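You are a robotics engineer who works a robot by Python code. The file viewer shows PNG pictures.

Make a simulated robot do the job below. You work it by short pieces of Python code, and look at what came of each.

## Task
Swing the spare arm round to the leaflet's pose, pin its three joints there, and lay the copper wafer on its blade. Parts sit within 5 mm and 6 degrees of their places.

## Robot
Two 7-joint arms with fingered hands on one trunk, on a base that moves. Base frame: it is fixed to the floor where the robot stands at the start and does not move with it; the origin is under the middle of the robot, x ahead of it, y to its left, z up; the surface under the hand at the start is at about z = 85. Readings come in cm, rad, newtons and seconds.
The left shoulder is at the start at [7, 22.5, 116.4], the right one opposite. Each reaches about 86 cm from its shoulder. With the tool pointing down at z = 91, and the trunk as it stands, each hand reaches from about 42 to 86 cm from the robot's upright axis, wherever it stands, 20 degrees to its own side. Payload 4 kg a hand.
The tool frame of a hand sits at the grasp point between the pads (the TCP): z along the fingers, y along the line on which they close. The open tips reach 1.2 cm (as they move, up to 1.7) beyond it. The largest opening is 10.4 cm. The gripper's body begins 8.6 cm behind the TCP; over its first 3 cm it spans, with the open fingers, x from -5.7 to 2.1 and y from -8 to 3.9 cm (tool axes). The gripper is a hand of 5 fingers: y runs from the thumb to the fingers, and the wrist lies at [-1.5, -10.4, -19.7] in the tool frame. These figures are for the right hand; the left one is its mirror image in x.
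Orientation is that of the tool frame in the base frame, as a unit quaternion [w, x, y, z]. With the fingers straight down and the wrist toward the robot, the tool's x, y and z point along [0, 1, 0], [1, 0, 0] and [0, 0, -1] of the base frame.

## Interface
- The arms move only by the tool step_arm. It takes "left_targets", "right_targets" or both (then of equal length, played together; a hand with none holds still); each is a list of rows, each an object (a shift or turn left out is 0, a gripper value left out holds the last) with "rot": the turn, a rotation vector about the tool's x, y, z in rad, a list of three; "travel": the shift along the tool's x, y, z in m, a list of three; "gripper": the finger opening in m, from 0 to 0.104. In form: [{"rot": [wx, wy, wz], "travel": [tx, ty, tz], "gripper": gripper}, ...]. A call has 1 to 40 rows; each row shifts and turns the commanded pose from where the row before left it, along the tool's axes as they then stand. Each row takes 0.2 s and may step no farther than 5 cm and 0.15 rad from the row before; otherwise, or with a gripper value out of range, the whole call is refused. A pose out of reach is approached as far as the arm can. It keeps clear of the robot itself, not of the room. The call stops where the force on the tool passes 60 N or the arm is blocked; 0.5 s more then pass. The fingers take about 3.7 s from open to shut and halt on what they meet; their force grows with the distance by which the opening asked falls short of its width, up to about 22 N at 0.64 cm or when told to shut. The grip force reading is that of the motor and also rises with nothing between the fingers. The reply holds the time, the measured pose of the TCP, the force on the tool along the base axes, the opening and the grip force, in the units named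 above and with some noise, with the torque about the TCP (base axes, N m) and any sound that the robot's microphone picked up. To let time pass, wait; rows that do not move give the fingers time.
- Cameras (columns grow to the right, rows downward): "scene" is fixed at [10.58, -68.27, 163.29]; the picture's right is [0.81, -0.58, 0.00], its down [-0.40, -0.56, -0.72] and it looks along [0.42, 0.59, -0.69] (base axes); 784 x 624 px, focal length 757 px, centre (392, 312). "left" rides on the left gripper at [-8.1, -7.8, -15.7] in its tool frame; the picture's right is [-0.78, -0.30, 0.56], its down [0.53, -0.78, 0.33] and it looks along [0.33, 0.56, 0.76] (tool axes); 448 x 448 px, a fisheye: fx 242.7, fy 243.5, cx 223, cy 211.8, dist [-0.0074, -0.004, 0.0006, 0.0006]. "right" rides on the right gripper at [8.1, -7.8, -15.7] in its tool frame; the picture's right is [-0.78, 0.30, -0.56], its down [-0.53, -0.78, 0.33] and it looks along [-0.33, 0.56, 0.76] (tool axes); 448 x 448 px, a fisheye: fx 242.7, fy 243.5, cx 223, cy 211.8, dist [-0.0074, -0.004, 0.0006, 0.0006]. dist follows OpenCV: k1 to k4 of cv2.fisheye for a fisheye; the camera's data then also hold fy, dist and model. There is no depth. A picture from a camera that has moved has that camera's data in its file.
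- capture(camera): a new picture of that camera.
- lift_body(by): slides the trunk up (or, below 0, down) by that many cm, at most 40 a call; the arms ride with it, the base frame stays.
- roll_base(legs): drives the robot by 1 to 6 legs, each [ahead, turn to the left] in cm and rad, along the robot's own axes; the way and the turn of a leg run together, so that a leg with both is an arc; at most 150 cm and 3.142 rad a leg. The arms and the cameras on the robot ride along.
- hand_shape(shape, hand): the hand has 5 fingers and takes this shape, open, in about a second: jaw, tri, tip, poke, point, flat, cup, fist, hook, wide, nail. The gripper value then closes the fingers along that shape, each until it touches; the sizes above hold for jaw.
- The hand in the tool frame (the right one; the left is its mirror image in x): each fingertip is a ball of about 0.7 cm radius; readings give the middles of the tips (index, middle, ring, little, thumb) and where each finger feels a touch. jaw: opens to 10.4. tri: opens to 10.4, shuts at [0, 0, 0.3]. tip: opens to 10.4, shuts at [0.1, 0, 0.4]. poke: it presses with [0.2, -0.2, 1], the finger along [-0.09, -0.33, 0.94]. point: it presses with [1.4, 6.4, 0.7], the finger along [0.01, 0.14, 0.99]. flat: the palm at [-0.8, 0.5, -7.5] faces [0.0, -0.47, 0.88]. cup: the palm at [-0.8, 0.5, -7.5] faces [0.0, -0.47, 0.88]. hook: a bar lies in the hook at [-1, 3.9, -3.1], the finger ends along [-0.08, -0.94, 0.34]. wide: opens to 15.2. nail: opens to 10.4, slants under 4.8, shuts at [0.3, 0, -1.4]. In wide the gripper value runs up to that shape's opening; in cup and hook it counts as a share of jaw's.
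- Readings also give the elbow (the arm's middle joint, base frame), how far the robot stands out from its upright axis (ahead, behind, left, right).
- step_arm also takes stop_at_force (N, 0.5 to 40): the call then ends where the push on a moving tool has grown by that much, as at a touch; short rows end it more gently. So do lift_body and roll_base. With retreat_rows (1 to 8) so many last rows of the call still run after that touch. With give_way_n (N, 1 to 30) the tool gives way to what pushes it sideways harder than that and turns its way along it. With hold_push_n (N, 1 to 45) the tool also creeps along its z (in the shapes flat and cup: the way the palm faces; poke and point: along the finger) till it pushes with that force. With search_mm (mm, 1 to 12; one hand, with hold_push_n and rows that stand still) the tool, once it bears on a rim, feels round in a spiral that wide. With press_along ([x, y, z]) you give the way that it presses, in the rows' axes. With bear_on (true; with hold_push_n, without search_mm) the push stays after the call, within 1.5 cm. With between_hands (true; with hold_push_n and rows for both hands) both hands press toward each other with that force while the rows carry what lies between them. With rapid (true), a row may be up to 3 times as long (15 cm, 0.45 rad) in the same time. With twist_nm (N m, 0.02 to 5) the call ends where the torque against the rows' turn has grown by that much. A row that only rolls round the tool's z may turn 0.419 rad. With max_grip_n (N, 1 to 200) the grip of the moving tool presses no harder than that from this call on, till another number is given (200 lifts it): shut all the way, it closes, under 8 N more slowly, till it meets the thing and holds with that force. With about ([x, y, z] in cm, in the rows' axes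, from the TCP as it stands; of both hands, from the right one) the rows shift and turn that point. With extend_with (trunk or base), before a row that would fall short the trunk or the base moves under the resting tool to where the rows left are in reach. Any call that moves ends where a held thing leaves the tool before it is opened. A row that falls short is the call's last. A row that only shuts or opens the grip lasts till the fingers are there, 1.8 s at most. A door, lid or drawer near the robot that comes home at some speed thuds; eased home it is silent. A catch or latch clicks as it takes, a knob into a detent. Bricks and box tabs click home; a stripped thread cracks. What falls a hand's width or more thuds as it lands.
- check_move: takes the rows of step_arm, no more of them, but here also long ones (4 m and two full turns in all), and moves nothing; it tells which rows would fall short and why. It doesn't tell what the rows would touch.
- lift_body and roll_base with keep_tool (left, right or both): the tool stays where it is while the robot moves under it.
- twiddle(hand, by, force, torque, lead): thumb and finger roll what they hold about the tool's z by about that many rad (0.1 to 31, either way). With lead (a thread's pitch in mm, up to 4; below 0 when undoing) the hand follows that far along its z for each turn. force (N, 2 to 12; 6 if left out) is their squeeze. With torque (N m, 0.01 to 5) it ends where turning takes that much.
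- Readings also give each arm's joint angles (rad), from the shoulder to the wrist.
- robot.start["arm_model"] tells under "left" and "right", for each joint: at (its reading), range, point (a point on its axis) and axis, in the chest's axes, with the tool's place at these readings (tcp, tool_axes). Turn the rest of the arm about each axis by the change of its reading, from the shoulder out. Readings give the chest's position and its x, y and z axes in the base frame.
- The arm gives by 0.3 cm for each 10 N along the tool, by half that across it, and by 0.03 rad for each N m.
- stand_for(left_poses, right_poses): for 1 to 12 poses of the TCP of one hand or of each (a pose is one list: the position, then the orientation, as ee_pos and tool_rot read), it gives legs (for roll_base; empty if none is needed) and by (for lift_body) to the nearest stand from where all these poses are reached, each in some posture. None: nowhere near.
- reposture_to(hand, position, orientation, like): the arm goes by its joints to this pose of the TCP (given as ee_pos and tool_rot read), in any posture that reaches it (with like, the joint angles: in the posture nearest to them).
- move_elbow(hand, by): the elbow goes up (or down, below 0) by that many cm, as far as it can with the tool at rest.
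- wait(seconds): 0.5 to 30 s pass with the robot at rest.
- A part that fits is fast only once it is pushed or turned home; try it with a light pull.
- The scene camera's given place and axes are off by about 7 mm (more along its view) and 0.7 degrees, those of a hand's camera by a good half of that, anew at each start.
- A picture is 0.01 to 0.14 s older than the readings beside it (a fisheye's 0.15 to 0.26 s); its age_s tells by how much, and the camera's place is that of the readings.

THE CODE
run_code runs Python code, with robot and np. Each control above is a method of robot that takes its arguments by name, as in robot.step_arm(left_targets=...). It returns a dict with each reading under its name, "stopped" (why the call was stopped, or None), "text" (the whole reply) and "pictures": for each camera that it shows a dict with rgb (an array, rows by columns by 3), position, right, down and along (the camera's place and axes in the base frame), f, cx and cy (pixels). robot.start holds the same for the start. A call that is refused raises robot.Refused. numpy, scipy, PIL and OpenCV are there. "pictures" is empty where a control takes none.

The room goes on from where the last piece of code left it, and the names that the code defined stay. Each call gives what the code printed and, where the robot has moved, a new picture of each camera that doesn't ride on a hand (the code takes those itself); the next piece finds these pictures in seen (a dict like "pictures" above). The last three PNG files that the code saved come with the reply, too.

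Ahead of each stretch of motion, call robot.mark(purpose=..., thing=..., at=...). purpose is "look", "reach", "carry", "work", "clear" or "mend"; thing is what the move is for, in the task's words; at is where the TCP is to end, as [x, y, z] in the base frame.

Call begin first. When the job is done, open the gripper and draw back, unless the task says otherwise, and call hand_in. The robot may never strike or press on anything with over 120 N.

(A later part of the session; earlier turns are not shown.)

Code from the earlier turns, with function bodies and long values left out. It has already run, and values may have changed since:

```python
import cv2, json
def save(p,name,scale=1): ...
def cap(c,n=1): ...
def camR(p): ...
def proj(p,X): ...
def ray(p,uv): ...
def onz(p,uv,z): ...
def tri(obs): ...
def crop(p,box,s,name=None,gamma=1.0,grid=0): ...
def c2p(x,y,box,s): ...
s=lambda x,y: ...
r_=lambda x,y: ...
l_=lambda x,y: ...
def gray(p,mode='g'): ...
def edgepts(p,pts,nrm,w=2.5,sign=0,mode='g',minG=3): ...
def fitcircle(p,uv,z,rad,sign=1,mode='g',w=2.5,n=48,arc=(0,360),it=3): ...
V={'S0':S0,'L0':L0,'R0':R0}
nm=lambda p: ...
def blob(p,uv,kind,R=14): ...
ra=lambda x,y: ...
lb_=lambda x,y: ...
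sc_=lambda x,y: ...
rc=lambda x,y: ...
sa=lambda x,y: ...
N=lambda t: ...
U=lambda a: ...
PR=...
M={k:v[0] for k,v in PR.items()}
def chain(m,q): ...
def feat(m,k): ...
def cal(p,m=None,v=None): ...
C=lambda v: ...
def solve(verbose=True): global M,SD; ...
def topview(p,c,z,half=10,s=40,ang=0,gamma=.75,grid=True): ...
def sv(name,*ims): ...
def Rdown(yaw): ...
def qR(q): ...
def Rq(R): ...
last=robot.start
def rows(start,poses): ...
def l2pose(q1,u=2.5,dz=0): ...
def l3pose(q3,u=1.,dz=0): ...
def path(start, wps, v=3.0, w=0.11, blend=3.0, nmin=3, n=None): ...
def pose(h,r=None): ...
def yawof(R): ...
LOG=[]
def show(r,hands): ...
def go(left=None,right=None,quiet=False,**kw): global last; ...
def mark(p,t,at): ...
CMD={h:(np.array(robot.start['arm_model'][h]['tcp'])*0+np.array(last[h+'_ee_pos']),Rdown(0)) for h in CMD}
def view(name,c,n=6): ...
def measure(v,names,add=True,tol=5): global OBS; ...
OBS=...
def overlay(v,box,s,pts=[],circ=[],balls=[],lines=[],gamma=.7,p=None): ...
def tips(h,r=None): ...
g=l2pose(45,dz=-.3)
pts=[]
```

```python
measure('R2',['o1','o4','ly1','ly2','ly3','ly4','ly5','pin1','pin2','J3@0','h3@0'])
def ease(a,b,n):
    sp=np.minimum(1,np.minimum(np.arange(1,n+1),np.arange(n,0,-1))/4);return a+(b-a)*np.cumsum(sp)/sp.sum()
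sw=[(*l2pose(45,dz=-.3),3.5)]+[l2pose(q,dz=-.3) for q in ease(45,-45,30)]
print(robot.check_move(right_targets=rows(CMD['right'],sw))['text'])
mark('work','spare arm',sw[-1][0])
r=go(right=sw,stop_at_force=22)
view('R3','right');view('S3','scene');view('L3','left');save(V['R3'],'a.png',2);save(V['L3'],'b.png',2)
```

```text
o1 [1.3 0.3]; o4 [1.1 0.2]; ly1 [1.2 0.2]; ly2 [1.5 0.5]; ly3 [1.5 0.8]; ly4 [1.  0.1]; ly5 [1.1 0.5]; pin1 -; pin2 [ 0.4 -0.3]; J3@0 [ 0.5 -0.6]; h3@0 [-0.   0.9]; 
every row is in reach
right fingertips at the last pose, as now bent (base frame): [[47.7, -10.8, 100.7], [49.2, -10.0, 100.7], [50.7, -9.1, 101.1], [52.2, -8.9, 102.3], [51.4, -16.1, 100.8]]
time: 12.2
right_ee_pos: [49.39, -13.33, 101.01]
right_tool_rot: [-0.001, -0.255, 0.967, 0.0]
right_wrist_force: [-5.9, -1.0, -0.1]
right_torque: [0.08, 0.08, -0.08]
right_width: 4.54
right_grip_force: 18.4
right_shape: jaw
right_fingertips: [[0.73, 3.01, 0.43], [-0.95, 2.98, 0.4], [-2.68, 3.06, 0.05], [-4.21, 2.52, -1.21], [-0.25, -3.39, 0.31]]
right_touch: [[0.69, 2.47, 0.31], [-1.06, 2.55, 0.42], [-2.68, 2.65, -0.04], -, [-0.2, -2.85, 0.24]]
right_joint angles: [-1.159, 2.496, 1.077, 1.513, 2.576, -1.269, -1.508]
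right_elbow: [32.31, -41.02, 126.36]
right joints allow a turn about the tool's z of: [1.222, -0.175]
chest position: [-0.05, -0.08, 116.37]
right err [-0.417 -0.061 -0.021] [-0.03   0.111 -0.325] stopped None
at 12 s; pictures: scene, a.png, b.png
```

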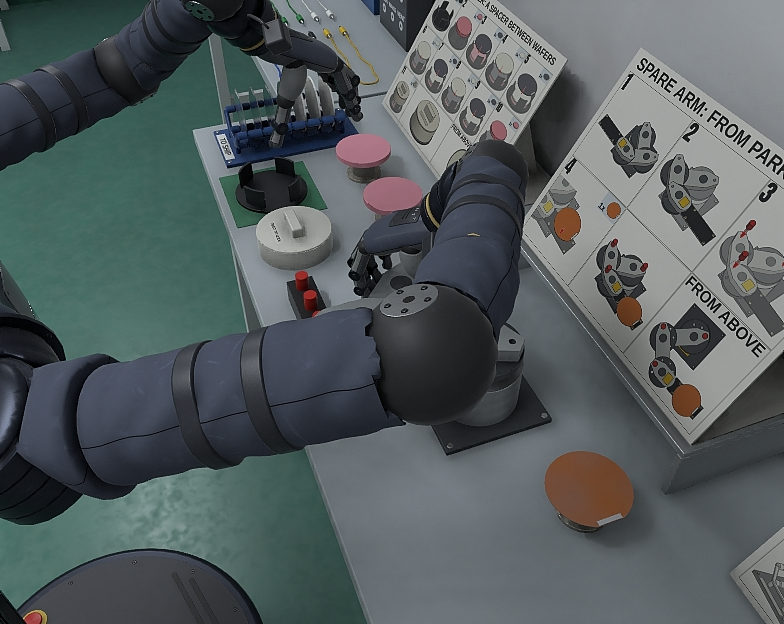

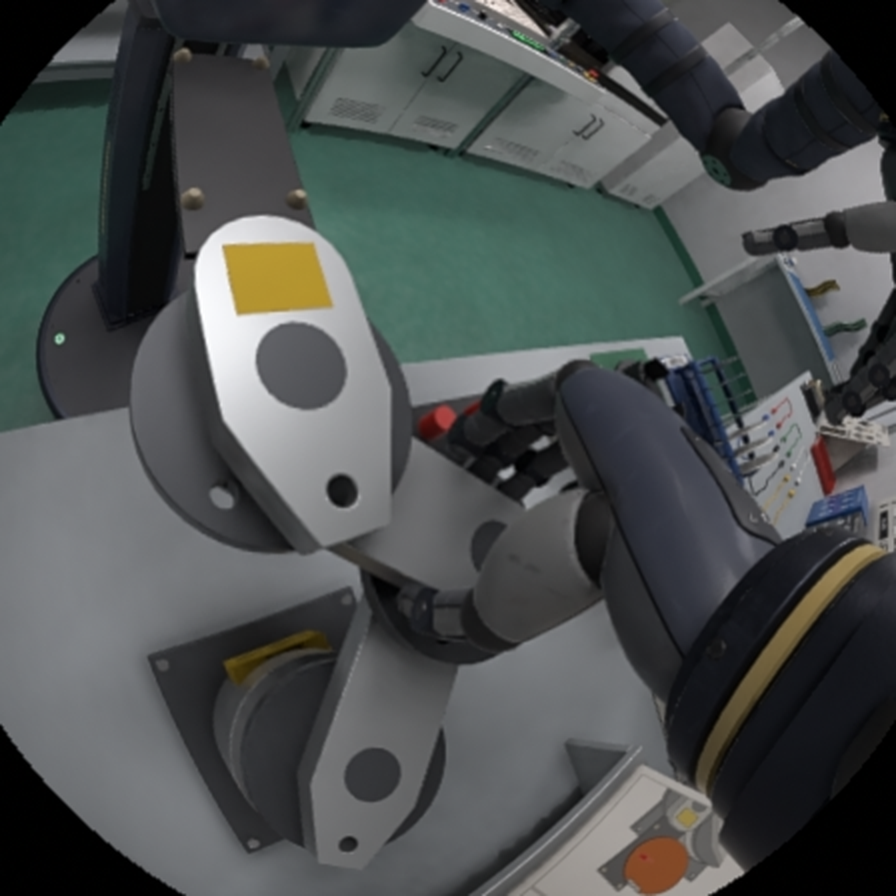

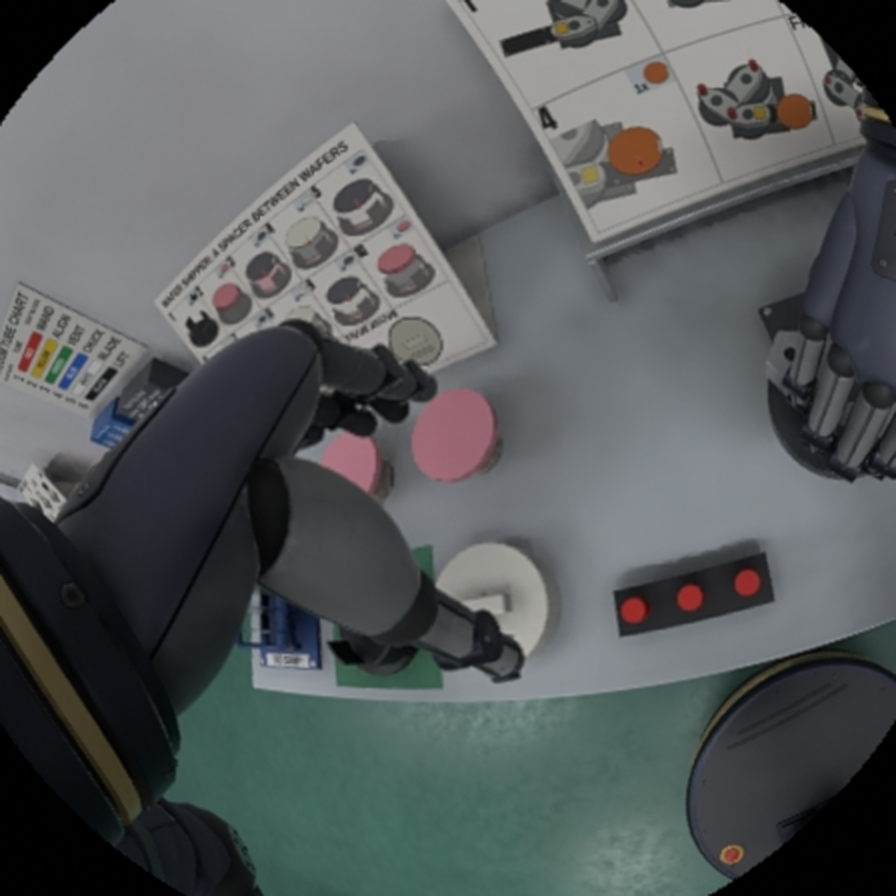

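```python
def newstate(st,q,sg=3):
    for i in range(3): PR[f'q{i+1}@{st}']=(q[i],sg);M[f'q{i+1}@{st}']=q[i]
Q=lambda st:np.array([M[f'q{i}@{st}'] for i in (1,2,3)])
newstate(1,[-42.5,87,-45])
measure('R3',['J1@1','h1@1','J3@1','h3@1','yel@1','o4','ly4','scrNL','scrNR','scrFR'],tol=8)
measure('S3',['h1@1'])
measure('L3',['o1','o4','o5','ly1','ly4','ly5','scrFL','pin1','pin2'])
o=fitcircle(C('L3'),[373.3,291],90.5,.95,sign=-1,mode='r',w=2);print(o);OBS.append(('L3','pin3',o[0],.25));OBS.append(('S0','pin3',np.array([318.707,314.849]),.3))
OBS=[o for o in OBS if not(o[0]=='S1' and o[1]=='pin1')]
o=fitcircle(C('S3'),[301,274.5],90.5,.95,sign=-1,mode='r',w=1.5);print(o);OBS.append(('S3','pin1',o[0],.3))
solve()
def modelov(v,st,box,s):
    J,A=chain(M,Q(st));return overlay(v,box,s,circ=[(j,1.39) for j in J]+[(feat(M,f'h{i}@{st}'),.42) for i in (1,2,3)],pts=[feat(M,k) for k in ['scrNL','scrNR','scrFR','scrFL']])
sv('a.png',modelov('R3',1,(50,100,300,448),4))
```

```text
J1@1 [0.8 2. ]; h1@1 [-0.9  1.7]; J3@1 [4.8 4.1]; h3@1 -; yel@1 [2.5 3.6]; o4 -; ly4 [1.2 1.6]; scrNL [0.7 0.5]; scrNR [-0.4  0.6]; scrFR [-0.3  1.6]; 
h1@1 [-0.3  0.8]; 
o1 [ 1.2 -0.6]; o4 [ 1.2 -0.7]; o5 [ 1.1 -0.7]; ly1 [ 1.2 -0.7]; ly4 [ 1.1 -0.7]; ly5 [ 1.2 -0.6]; scrFL [ 1.1 -0.7]; pin1 [ 1.7 -0.1]; pin2 [ 1.8 -0.1]; 
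(array([373.148, 290.86 ]), array([45.755, -1.543, 90.5  ]), np.float64(0.949532216311489), np.float64(0.01396964146872487), np.float64(1.0))
(array([300.908, 274.088]), array([48.369,  7.693, 90.5  ]), np.float64(1.0976880323132443), np.float64(0.04248560386396272), np.float64(0.9583333333333334))
cost 125.8 n 252
bx=57.49(0.05), by=-21.59(0.07), psi=164.85(0.21), L=11.00(0.02), rh=3.80(0.01), z1=97.23(0.26), dz=4.18(0.02), t=2.20(0.02), sw=6.71(0.02), sw2=6.72(0.03), zs=85.80(0.27), yel=3.07(0.02), pa=7.39(0.10), pw=2.07(0.05), pc=17.63(0.08), pw2=2.06(0.04), zp=-0.92(0.12), q1@0=45.00(0.08), q2@0=-89.98(0.07), q3@0=-45.03(0.08), scene_t0=-0.69(0.22), scene_r0=-0.43(0.08), scene_t1=-0.45(0.22), scene_r1=0.31(0.15), scene_t2=-0.31(0.23), scene_r2=0.12(0.15), left_t0=0.22(0.17), left_r0=-0.51(0.15), left_t1=0.21(0.13), left_r1=0.11(0.16), left_t2=1.23(0.21), left_r2=-0.25(0.17), right_t0=0.03(0.14), right_r0=0.22(0.12), right_t1=-0.55(0.09), right_r1=0.06(0.09), right_t2=-0.85(0.19), right_r2=0.21(0.15), waf.x=56.62(0.11), waf.y=-42.03(0.08), waf.z=89.38(0.28), pin2.x=47.10(0.09), pin2.y=2.98(0.09), pin2.z=90.78(0.28), pin1.x=48.27(0.10), pin1.y=7.30(0.11), pin1.z=90.90(0.29), q1@1=-44.23(0.18), q2@1=89.02(0.33), q3@1=-43.13(0.70), pin3.x=45.90(0.08), pin3.y=-1.37(0.09), pin3.z=90.80(0.28)
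at 12 s; pictures: a.png
```

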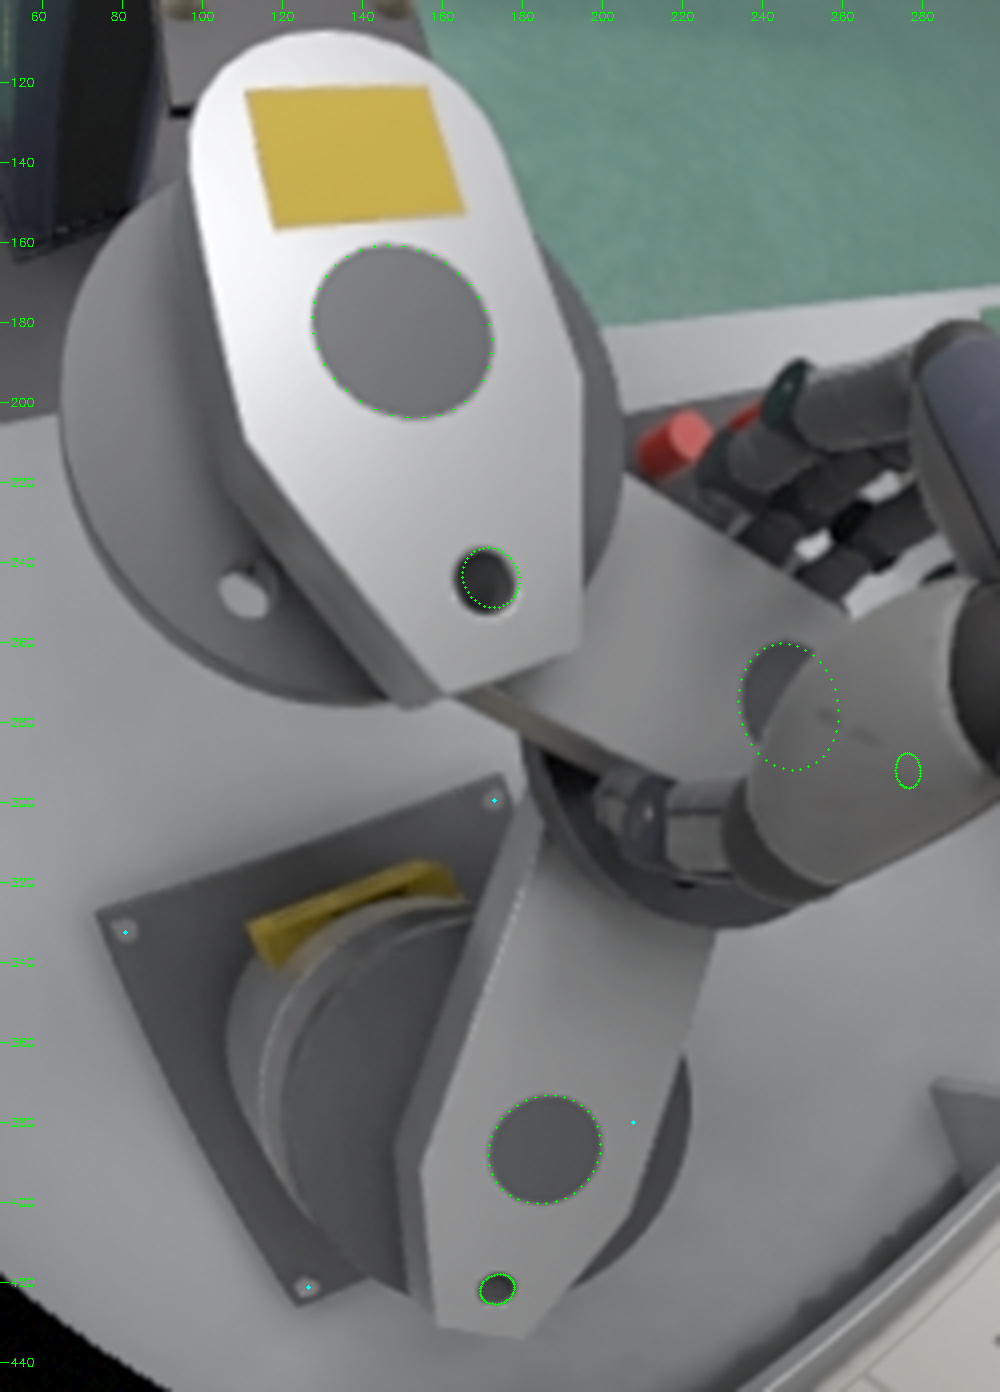

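```python
for v in ['L0','L3']:
    print(v,V[v]['position'],V[v]['along'],V[v]['right'],[(o[1],o[2]) for o in OBS if o[0]==v and o[1] in('o1','pin1','pin2')])
for r in [robot.start]+LOG: print(r['time'],r['robot x, y, heading'],r['chest position'],r['chest axes'][0],r['left_ee_pos'],r['left_joint angles'])
for i in range(3): p=cap('left');print(p['position'],p['along'])
for v in V:
    if f'{v}_t0' in M: print(v,[round(M[f'{v}_{a}{i}'],3) for a in 'tr' for i in range(3)])
```

```text
L0 [ 44.98  -0.53 129.63] [ 0.556  0.335 -0.761] [-0.296 -0.775 -0.558] [('o1', array([327.677,  35.864])), ('pin1', array([316.267, 305.046])), ('pin2', array([344.598, 298.611]))]
L3 [ 44.82  -0.73 129.7 ] [ 0.555  0.334 -0.761] [-0.296 -0.776 -0.557] [('o1', array([327.53 ,  35.897])), ('pin1', array([316.219, 304.728])), ('pin2', array([344.521, 298.424]))]
0.0 [0.12, -0.07, 0.004] [0.16, -0.05, 116.34] [1.0, 0.0, -0.0002] [52.78, 7.58, 113.8] [1.491, 0.396, -0.904, 1.862, 0.969, -2.011, 1.098]
2.0 [0.12, -0.07, 0.004] [0.16, -0.06, 116.34] [1.0, 0.0, -0.0002] [52.8, 7.56, 113.78] [1.491, 0.396, -0.906, 1.861, 0.969, -2.009, 1.098]
5.1 [0.12, -0.07, 0.004] [0.18, -0.04, 116.34] [1.0, 0.0001, -0.0004] [52.82, 7.59, 113.77] [1.491, 0.394, -0.906, 1.861, 0.969, -2.009, 1.098]
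12.2 [0.12, -0.07, 0.004] [-0.05, -0.08, 116.37] [1.0, 0.0, 0.0006] [52.73, 7.55, 113.84] [1.491, 0.394, -0.906, 1.861, 0.969, -2.011, 1.098]
[ 44.82  -0.73 129.7 ] [ 0.555  0.334 -0.761]
[ 44.82  -0.73 129.7 ] [ 0.555  0.334 -0.761]
[ 44.82  -0.73 129.7 ] [ 0.555  0.334 -0.761]
L0 [np.float64(0.048), np.float64(-0.007), np.float64(-0.034), np.float64(0.01), np.float64(0.088), np.float64(-0.021)]
R0 [np.float64(-0.015), np.float64(-0.003), np.float64(0.009), np.float64(0.052), np.float64(-0.061), np.float64(-0.062)]
R1 [np.float64(0.038), np.float64(-0.005), np.float64(-0.103), np.float64(-0.1), np.float64(0.157), np.float64(0.153)]
R2 [np.float64(0.008), np.float64(-0.01), np.float64(0.06), np.float64(0.041), np.float64(-0.056), np.float64(-0.075)]
R3 [np.float64(-0.03), np.float64(0.008), np.float64(0.029), np.float64(0.015), np.float64(-0.038), np.float64(-0.009)]
L3 [np.float64(-0.044), np.float64(0.01), np.float64(0.043), np.float64(-0.028), np.float64(-0.084), np.float64(0.012)]
at 12 s; pictures: none, as the robot has not moved
```

```python
def viewprior(v):
    for i in range(3): PR[f'{v}_t{i}']=(0,.09);PR[f'{v}_r{i}']=(0,.11)
for v in V:
    if f'{v}_t0' in PR: viewprior(v)
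_solve=solve
def solve(verbose=True):
    for v,p in V.items():
        if p['cam']!='scene' and f'{v}_t0' not in PR and any(o[0]==v for o in OBS): viewprior(v)
    _solve(verbose)
solve()
print('leaflet3',onz(C('S0'),[731,573],85.3))
print('rack corner',tri([(C('R0'),np.array([237,322.])),(C('R1'),np.array([264.5,392.5]))]),onz(C('R1'),[264.5,392.5],85.8),[onz(C('R0'),[258,333],z) for z in (90,96)])
p0,R0_=CMD['right']
park=(np.array([55.5,-48,102.]),Rdown(-15))
pr=path(CMD['right'],[(p0+[0,0,10],Rdown(113)),(np.array([53,-36,111.]),Rdown(15)),park],w=.13,n=26)
hov=l3pose(-44,u=1.7,dz=5.5)
pl=[CMD['left']]*8+path(CMD['left'],[(*hov,8.0)],w=.13,n=18)
print(robot.check_move(right_targets=rows(CMD['right'],pr),left_targets=rows(CMD['left'],pl))['text'])
for a,b in zip(pr,pl): print(a[0],round(yawof(a[1])),b[0],round(yawof(b[1])))
```

```text
cost 85.1 n 252
bx=57.48(0.08), by=-21.62(0.09), psi=164.86(0.22), L=11.00(0.02), rh=3.79(0.01), z1=97.23(0.26), dz=4.19(0.02), t=2.21(0.02), sw=6.70(0.02), sw2=6.72(0.03), zs=85.79(0.27), yel=3.07(0.02), pa=7.39(0.10), pw=2.07(0.05), pc=17.62(0.09), pw2=2.06(0.04), zp=-0.93(0.12), q1@0=44.99(0.08), q2@0=-89.99(0.07), q3@0=-45.03(0.08), scene_t0=-0.68(0.23), scene_r0=-0.46(0.09), scene_t1=-0.48(0.22), scene_r1=0.31(0.15), scene_t2=-0.34(0.24), scene_r2=0.12(0.15), left_t0=0.23(0.18), left_r0=-0.50(0.17), left_t1=0.19(0.15), left_r1=0.13(0.17), left_t2=1.22(0.22), left_r2=-0.25(0.18), right_t0=0.04(0.15), right_r0=0.20(0.13), right_t1=-0.52(0.11), right_r1=0.05(0.11), right_t2=-0.84(0.20), right_r2=0.18(0.16), waf.x=56.63(0.13), waf.y=-42.06(0.11), waf.z=89.38(0.28), pin2.x=47.10(0.11), pin2.y=2.95(0.11), pin2.z=90.76(0.29), pin1.x=48.27(0.12), pin1.y=7.26(0.13), pin1.z=90.89(0.30), q1@1=-44.34(0.20), q2@1=89.45(0.40), q3@1=-43.43(0.72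), pin3.x=45.90(0.11), pin3.y=-1.39(0.11), pin3.z=90.77(0.29)
leaflet3 [ 63.826 -57.58   85.3  ]
rack corner (array([ 49.848, -57.914,  87.793]), [array([-2.2, -4.9]), array([0.2, 6.5])]) [ 51.62  -58.589  85.8  ] [array([ 47.67 , -65.204,  90.   ]), array([ 46.404, -59.963,  96.   ])]
every row is in reach
left fingertips at the last pose, as now bent (base frame): [[38.8, -22.6, 110.8], [40.4, -23.1, 110.7], [42.0, -23.6, 111.1], [43.5, -23.7, 113.0], [42.2, -11.4, 110.9]]
right fingertips at the last pose, as now bent (base frame): [[58.5, -48.1, 101.7], [58.1, -49.7, 101.7], [57.8, -51.4, 102.1], [56.8, -52.7, 103.3], [52.2, -47.3, 101.8]]
[ 49.807 -13.269 101.929] 119 [ 52.78   7.58 113.8 ] 0
[ 49.807 -13.269 103.726] 118 [ 52.78   7.58 113.8 ] 0
[ 49.807 -13.269 106.421] 116 [ 52.78   7.58 113.8 ] 0
[ 49.815 -13.325 109.017] 114 [ 52.78   7.58 113.8 ] 0
[ 49.903 -13.954 110.619] 111 [ 52.78   7.58 113.8 ] 0
[ 50.088 -15.27  111.028] 104 [ 52.78   7.58 113.8 ] 0
[ 50.306 -16.822 111.026] 98 [ 52.78   7.58 113.8 ] 0
[ 50.524 -18.374 111.024] 91 [ 52.78   7.58 113.8 ] 0
[ 50.742 -19.926 111.022] 84 [ 52.531   7.065 113.744] -2
[ 50.96  -21.478 111.02 ] 78 [ 52.032   6.035 113.632] -7
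[ 51.178 -23.03  111.018] 71 [ 51.285   4.49  113.464] -13
[ 51.396 -24.582 111.015] 64 [ 50.537   2.944 113.296] -20
[ 51.614 -26.134 111.013] 58 [ 49.789   1.399 113.127] -26
[ 51.832 -27.686 111.011] 51 [ 49.042  -0.146 112.959] -33
[ 52.05  -29.238 111.009] 44 [ 48.294  -1.691 112.791] -39
[ 52.268 -30.79  111.007] 37 [ 47.546  -3.237 112.623] -46
[ 52.486 -32.342 111.005] 31 [ 46.799  -4.782 112.455] -52
[ 52.704 -33.894 111.003] 24 [ 46.051  -6.327 112.287] -59
[ 52.951 -35.519 110.796] 17 [ 45.304  -7.872 112.119] -65
[ 53.296 -37.396 109.896] 12 [ 44.556  -9.418 111.951] -72
[ 53.728 -39.494 108.38 ] 6 [ 43.808 -10.963 111.782] -78
[ 54.171 -41.62  106.785] 1 [ 43.061 -12.508 111.614] -85
[ 54.614 -43.747 105.19 ] -4 [ 42.313 -14.053 111.446] -91
[ 55.057 -45.873 103.595] -10 [ 41.565 -15.599 111.278] -98
[ 55.352 -47.291 102.532] -13 [ 41.067 -16.629 111.166] -102
[ 55.5 -48.  102. ] -15 [ 40.818 -17.144 111.11 ] -104
at 12 s; pictures: scene
```

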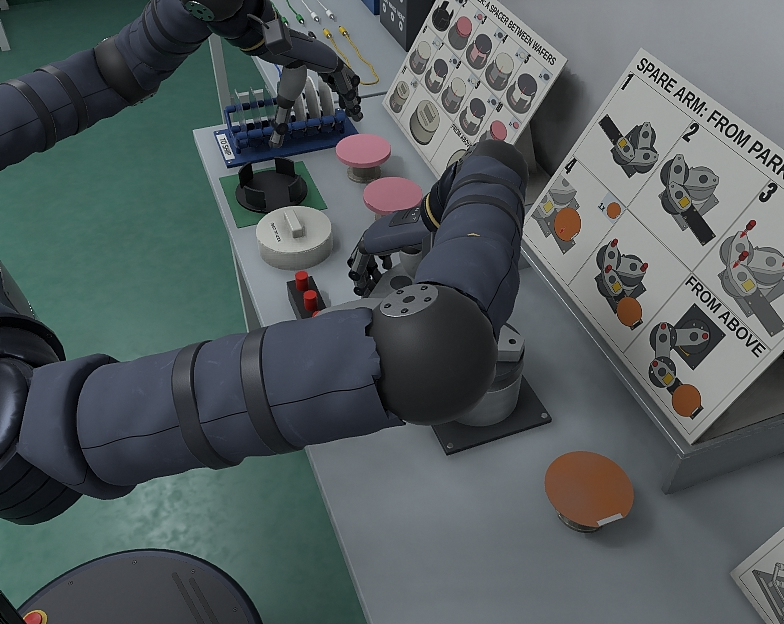

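```python
mark('clear','spare arm',park[0])
pr=[(p,R,8.0) for p,R,g in pr]
r=go(right=[(*CMD['right'],7.2)]+pr[:8],quiet=True)
mark('reach','spare arm',l3pose(-44,u=1.7,dz=-.3)[0])
r=go(right=pr[8:],left=pl[8:])
view('R4','right');view('S4','scene');view('L4','left');save(V['R4'],'a.png',2);save(V['L4'],'b.png',2)
```

```text
right err [-0.074 -0.056  0.026] [ 0.114  0.116 -0.304] stopped None
time: 20.3
left_ee_pos: [40.8, -17.26, 111.07]
left_tool_rot: [-0.003, 0.992, -0.123, -0.001]
left_wrist_force: [-0.7, -0.5, 1.4]
left_torque: [-0.01, -0.05, 0.01]
left_width: 8.05
left_grip_force: 0.0
left_shape: jaw
left_fingertips: [[-0.64, 4.72, 0.32], [1.09, 4.76, 0.38], [2.68, 4.76, -0.01], [4.22, 4.84, -1.54], [-0.02, -4.76, 0.27]]
left_joint angles: [1.538, -0.038, -1.065, 1.461, 1.684, -1.461, -0.309]
left_elbow: [39.84, 19.57, 116.4]
right_ee_pos: [55.54, -47.91, 102.02]
right_tool_rot: [0.0, 0.794, 0.608, 0.001]
right_wrist_force: [-0.2, -0.5, 0.1]
right_torque: [0.03, -0.03, -0.04]
right_width: 8.19
right_grip_force: 0.1
right_shape: jaw
right_fingertips: [[0.6, 4.73, 0.43], [-1.08, 4.68, 0.4], [-2.74, 4.72, 0.02], [-4.32, 4.91, -1.5], [-0.01, -4.8, 0.31]]
right_joint angles: [-0.419, 2.077, 0.19, 1.698, 1.581, -0.719, 0.724]
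right_elbow: [15.55, -51.15, 130.36]
left joints allow a turn about the tool's z of: [1.047, -2.269]
right joints allow a turn about the tool's z of: [2.443, -1.92]
chest position: [0.11, -0.03, 116.3]
left err [-0.018 -0.116 -0.04 ] [0.355 0.071 0.001] stopped None
right err [0.04 0.09 0.02] [ 0.07  -0.091 -0.114] stopped None
at 20 s; pictures: scene, a.png, b.png
```

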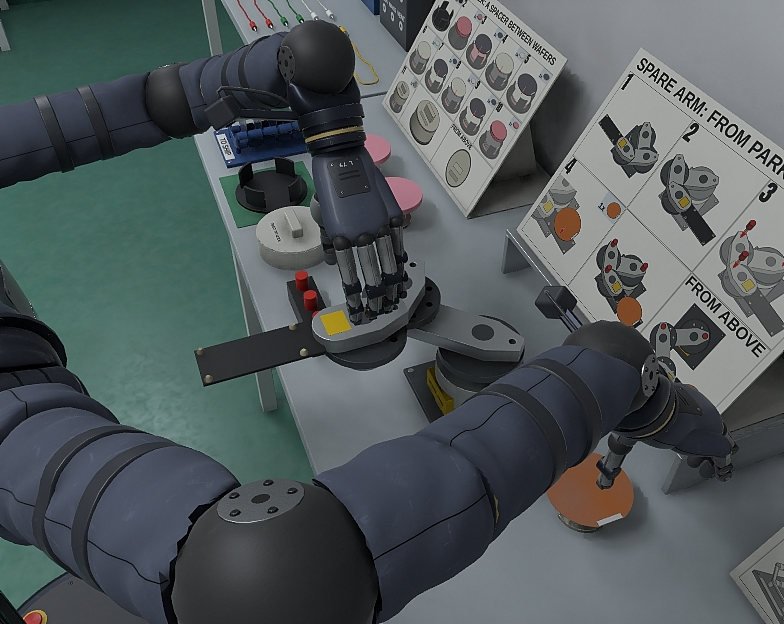

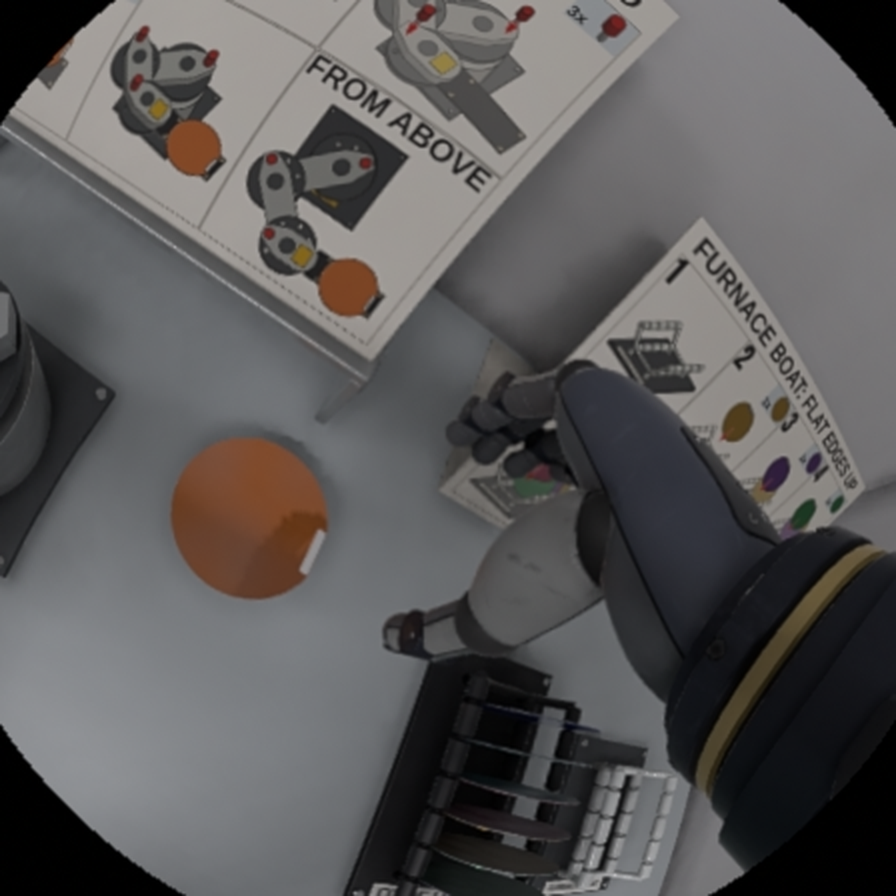

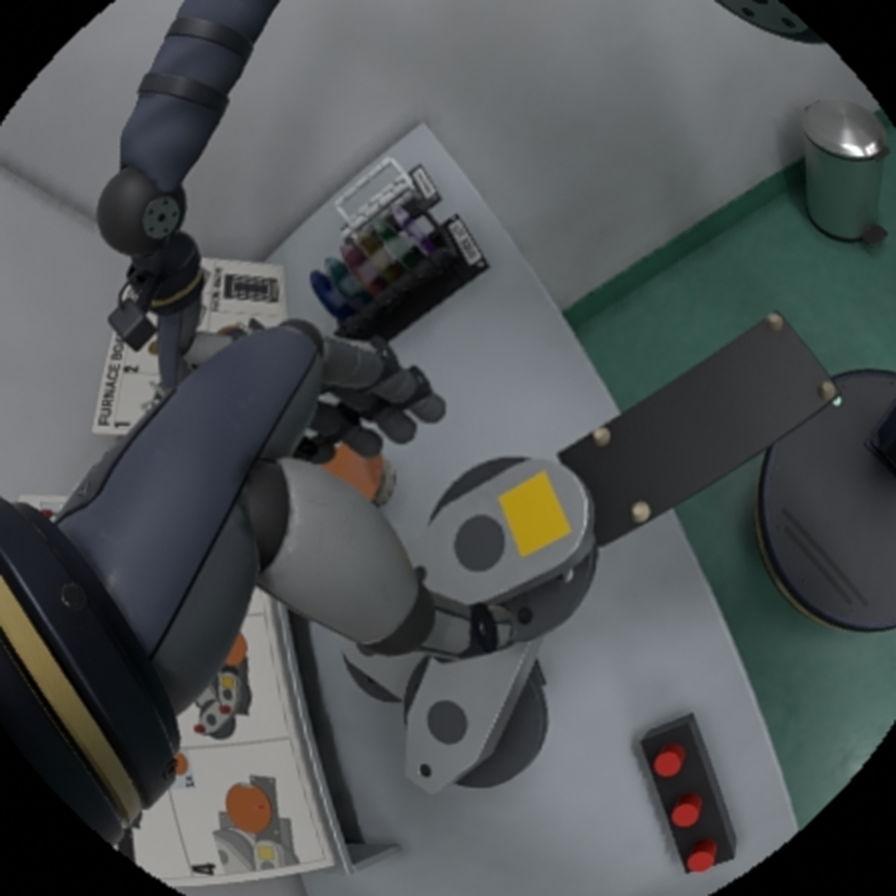

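```python
newstate(2,[-44.3,89.4,-44.5])
measure('S4',['J1@2','h1@2','h2@2','yel@2','scrNL'])
measure('L4',['J2@2','h2@2','J3@2','yel@2','o4','ly4','ly5','pin3','pin2'],tol=8)
measure('R4',['waf','o5','ly3','ly5','ly6','scrFR'],tol=8)
solve()
J,A=chain(M,Q(2))
c=J[2]+12.5*U(A[2])
sv('a.png',topview(C('S4'),c,J[2][2]-1.2,8,45,A[2]),topview(C('L4'),c,J[2][2]-1.2,8,45,A[2]))
sv('b.png',modelov('S4',2,(290,230,540,390),6))
crop(V['R4'],(110,0,330,180),7,'c.png',.8)
```

```text
J1@2 [ 0.  -0.1]; h1@2 [-0.1  0.2]; h2@2 [-0.1 -0.1]; yel@2 [ 0.7 -0. ]; scrNL [-1.6  1. ]; 
J2@2 [-0.2 -1.5]; h2@2 [ 0.3 -1.3]; J3@2 [-0.7 -2.3]; yel@2 [-0.1 -2.1]; o4 [-0.1 -1.2]; ly4 [-0. -1.]; ly5 [ 0.  -1.4]; pin3 [ 0.5 -1.5]; pin2 [ 0.6 -1.4]; 
waf [ 0.7 -1.7]; o5 [ 1.8 -2. ]; ly3 [ 1.7 -1.9]; ly5 [ 1.7 -2. ]; ly6 [ 1.3 -2.1]; scrFR [ 0.9 -2.3]; 
cost 108.8 n 292
bx=57.48(0.06), by=-21.61(0.07), psi=165.07(0.16), L=11.01(0.02), rh=3.79(0.01), z1=97.26(0.25), dz=4.19(0.02), t=2.21(0.02), sw=6.72(0.02), sw2=6.71(0.02), zs=85.79(0.26), yel=3.08(0.02), pa=7.40(0.10), pw=2.07(0.05), pc=17.64(0.07), pw2=2.07(0.04), zp=-0.93(0.12), q1@0=44.95(0.08), q2@0=-89.98(0.07), q3@0=-45.03(0.08), scene_t0=-0.52(0.18), scene_r0=-0.46(0.08), scene_t1=-0.48(0.21), scene_r1=0.20(0.11), scene_t2=-0.43(0.22), scene_r2=-0.02(0.11), left_t0=0.23(0.15), left_r0=-0.62(0.12), left_t1=0.27(0.11), left_r1=0.07(0.12), left_t2=1.15(0.20), left_r2=-0.39(0.13), right_t0=0.04(0.15), right_r0=0.28(0.11), right_t1=-0.47(0.10), right_r1=-0.01(0.09), right_t2=-0.87(0.20), right_r2=0.00(0.12), waf.x=56.67(0.09), waf.y=-42.07(0.09), waf.z=89.41(0.27), pin2.x=47.01(0.08), pin2.y=2.96(0.07), pin2.z=90.76(0.27), pin1.x=48.16(0.09), pin1.y=7.27(0.09), pin1.z=90.90(0.28), q1@1=-44.39(0.20), q2@1=89.53(0.38), q3@1=-43.50(0.71), pin3.x=45.82(0.07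), pin3.y=-1.39(0.07), pin3.z=90.77(0.27), q1@2=-44.57(0.19), q2@2=90.03(0.23), q3@2=-45.54(0.84)
  out S4 scrNL [ 1.525 -0.814]
at 20 s; pictures: a.png, b.png, c.png
```

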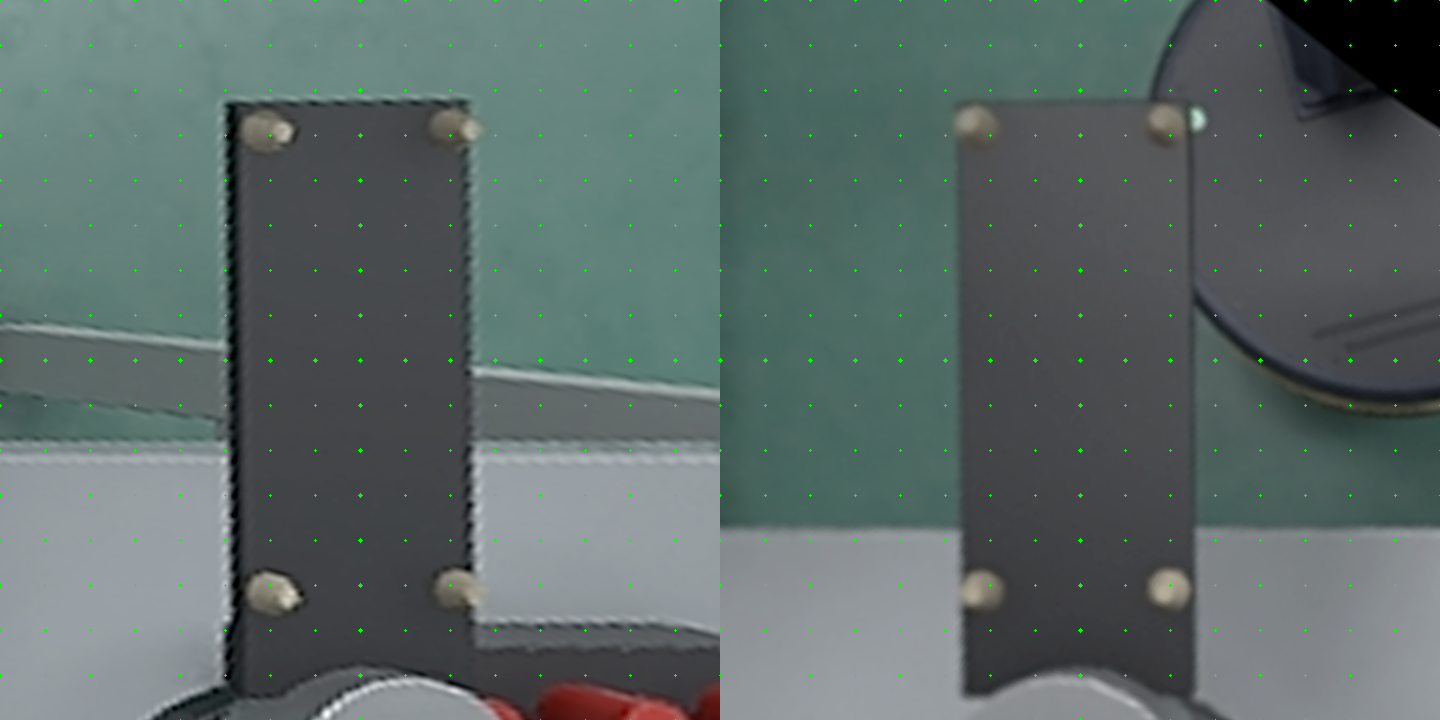

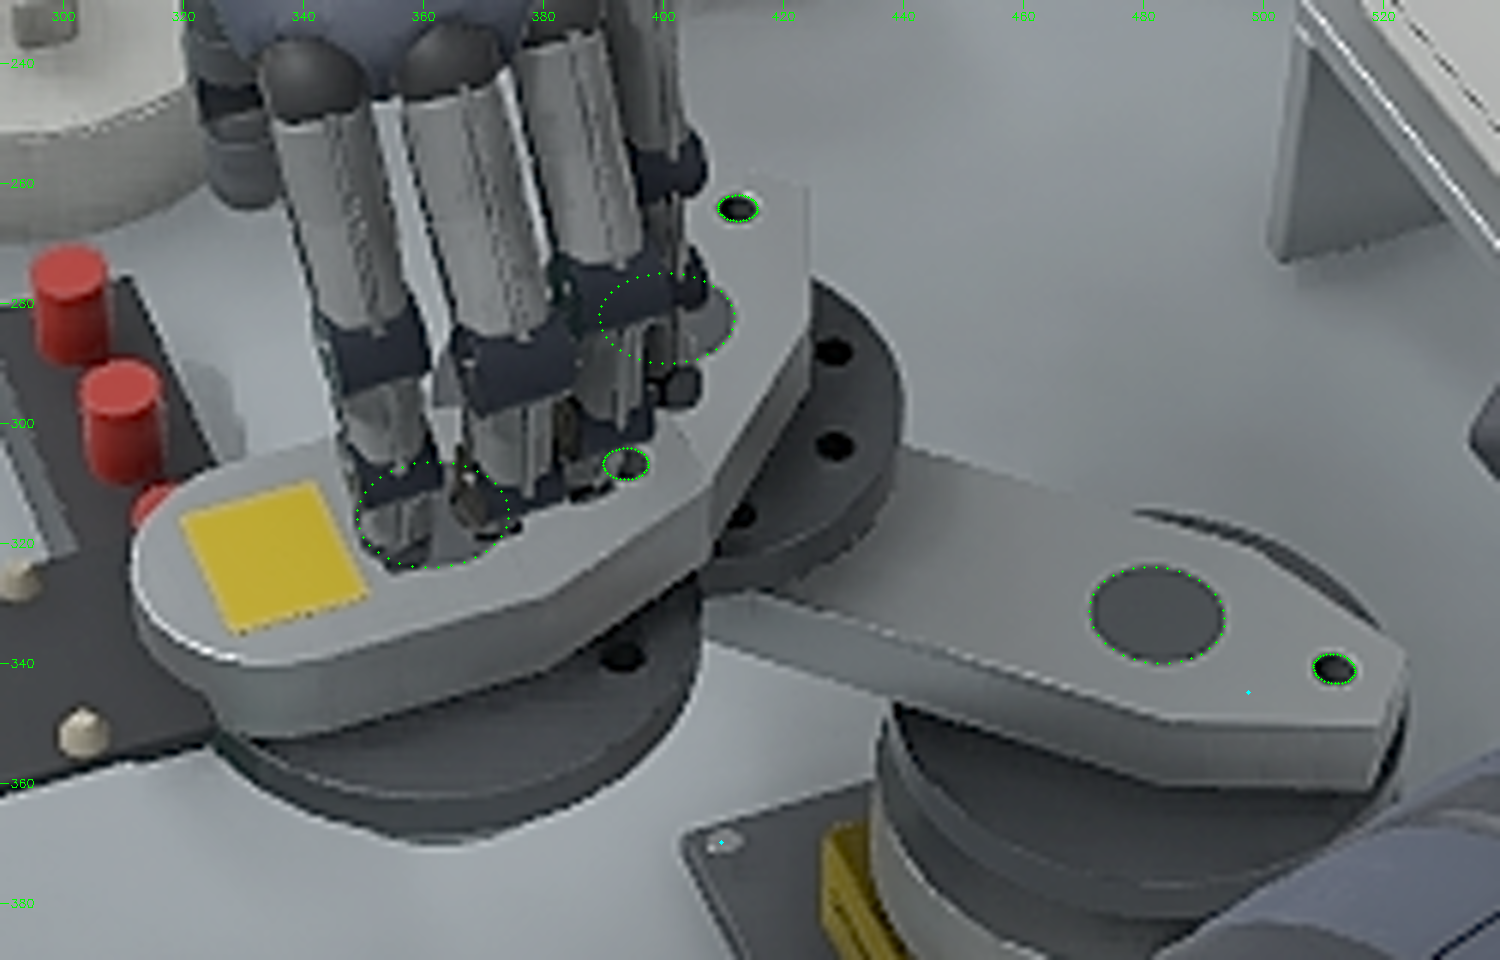

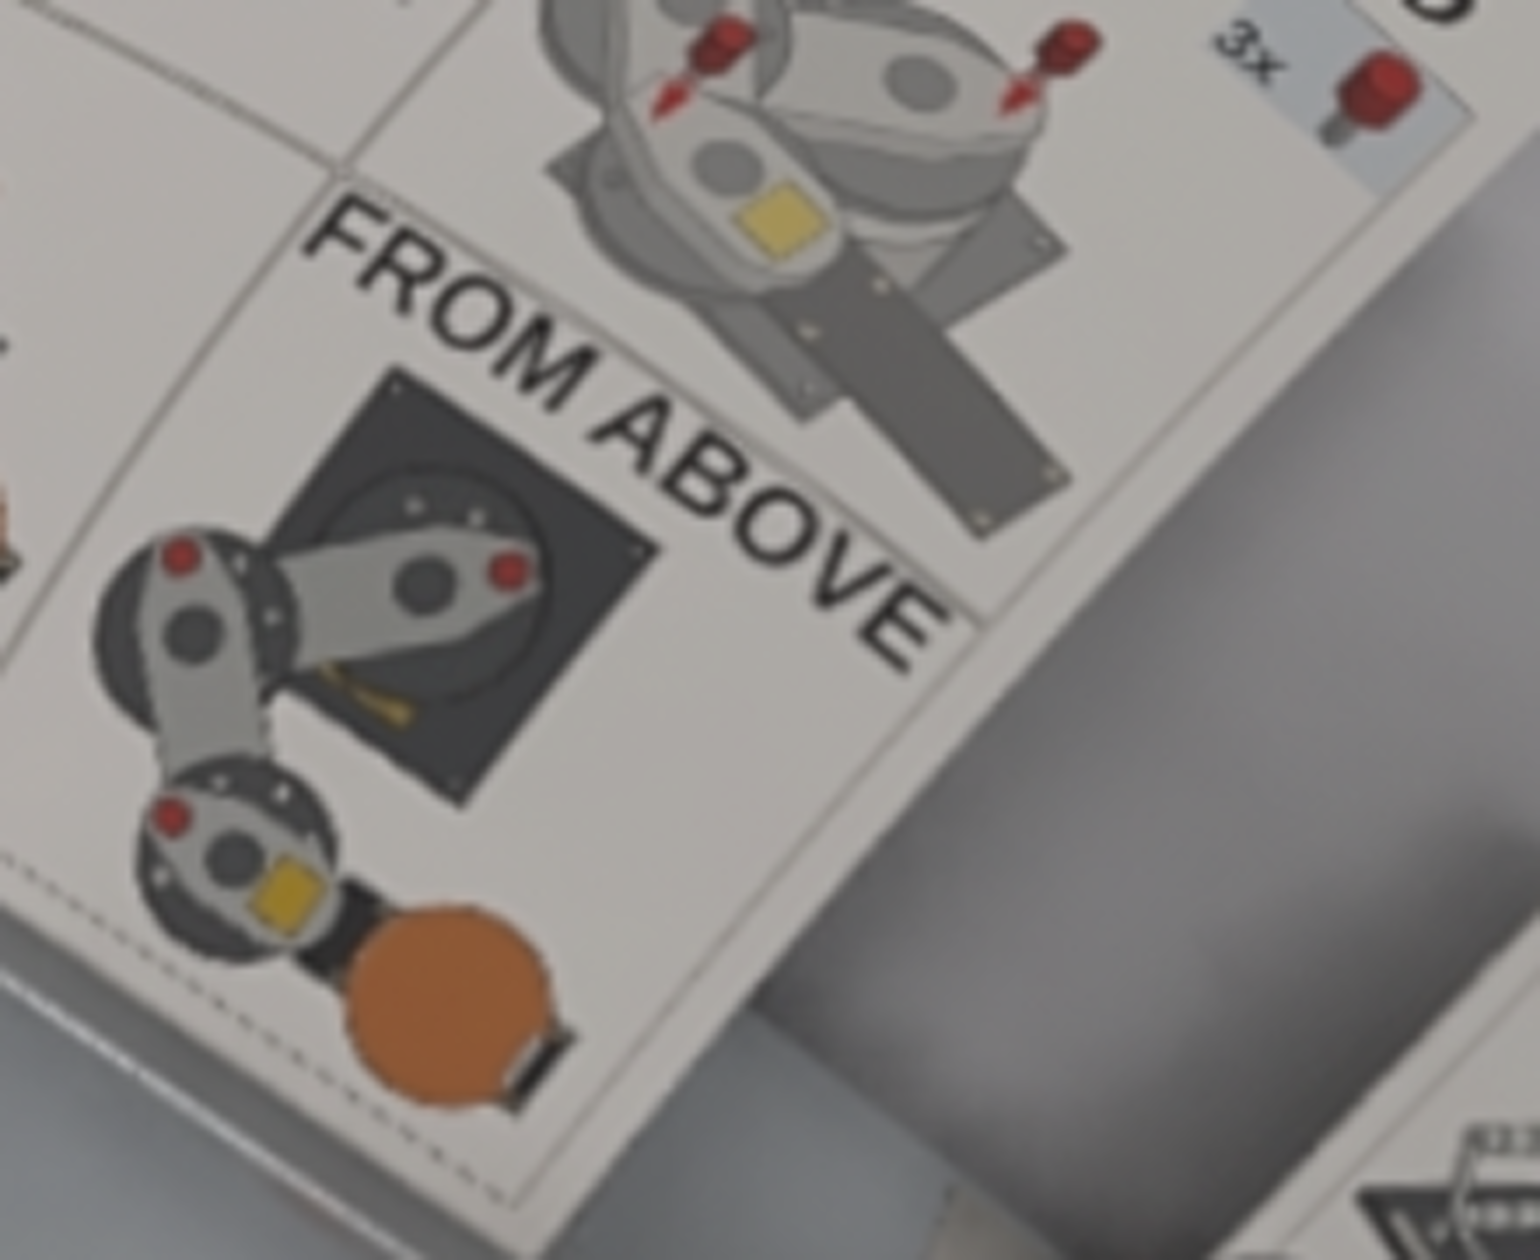

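```python
OBS=[o for o in OBS if not(o[0]=='S4' and o[1]=='scrNL')]
def hubpose(q,u=1.7,dz=-.3):
    J,A=chain(M,q);return (J[2]+u*U(A[2])+[0,0,dz],Rdown(A[2]+90))
q0=np.array([Q(2)[0],Q(2)[1],-45.1]);qT=np.array([-45,90,45.])
g=hubpose(q0)
mark('reach','spare arm',g[0])
r=go(left=path(CMD['left'],[(*g,7.0)],v=2)+[(*g,3.5)],max_grip_n=16)
assert r['stopped'] is None and np.linalg.norm(r['left_wrist_force'])<10 and r['left_grip_force']>8
sw=[hubpose(q0+(qT-q0)*t) for t in ease(0,1,22)]
mark('work','spare arm',sw[-1][0])
r=go(left=sw,stop_at_force=22)
view('S5','scene');view('L5','left');save(V['L5'],'b.png',2)
newstate(3,qT)
sv('a.png',modelov('S5',3,(290,230,540,450),6))
```

```text
time: 22.6
left_ee_pos: [40.64, -17.29, 105.24]
left_tool_rot: [-0.001, 0.992, -0.127, -0.001]
left_wrist_force: [0.3, -0.4, 0.4]
left_torque: [-0.05, -0.01, -0.03]
left_width: 4.76
left_grip_force: 15.8
left_shape: jaw
left_fingertips: [[-0.69, 3.1, 0.41], [1.08, 3.13, 0.43], [2.85, 3.11, 0.1], [4.28, 2.89, -1.21], [-0.06, -3.29, 0.29]]
left_touch: [[-0.57, 2.65, 0.34], [1.05, 2.66, 0.42], [2.82, 2.69, 0.07], -, [-0.22, -2.72, 0.21]]
left_joint angles: [1.468, 0.007, -1.182, 1.522, 1.658, -1.346, -0.339]
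left_elbow: [39.85, 20.68, 113.56]
left joints allow a turn about the tool's z of: [1.047, -2.269]
chest position: [0.06, 0.03, 116.41]
left err [-0.127 -0.003 -0.092] [ 0.128  0.099 -0.024] stopped None
time: 27.8
left_ee_pos: [42.05, -19.14, 105.2]
left_tool_rot: [0.0, 0.794, 0.608, -0.002]
left_wrist_force: [1.3, 1.1, -0.2]
left_torque: [-0.03, -0.02, -0.06]
left_width: 4.55
left_grip_force: 15.7
left_shape: jaw
left_fingertips: [[-0.61, 2.96, 0.42], [1.08, 3.13, 0.43], [2.79, 3.13, -0.03], [4.32, 2.61, -1.14], [0.13, -3.36, 0.28]]
left_touch: [[-0.65, 2.6, 0.43], [1.01, 2.59, 0.43], [2.77, 2.54, 0.04], -, [0.1, -2.82, 0.3]]
left_joint angles: [1.836, -0.154, -1.52, 1.665, 1.189, -1.55, 1.573]
left_elbow: [38.18, 15.27, 125.12]
left joints allow a turn about the tool's z of: [2.443, -0.524]
chest position: [0.09, 0.02, 116.44]
left err [ 0.049  0.099 -0.132] [-0.14   0.182 -0.184] stopped None
at 28 s; pictures: scene, b.png, a.png
```

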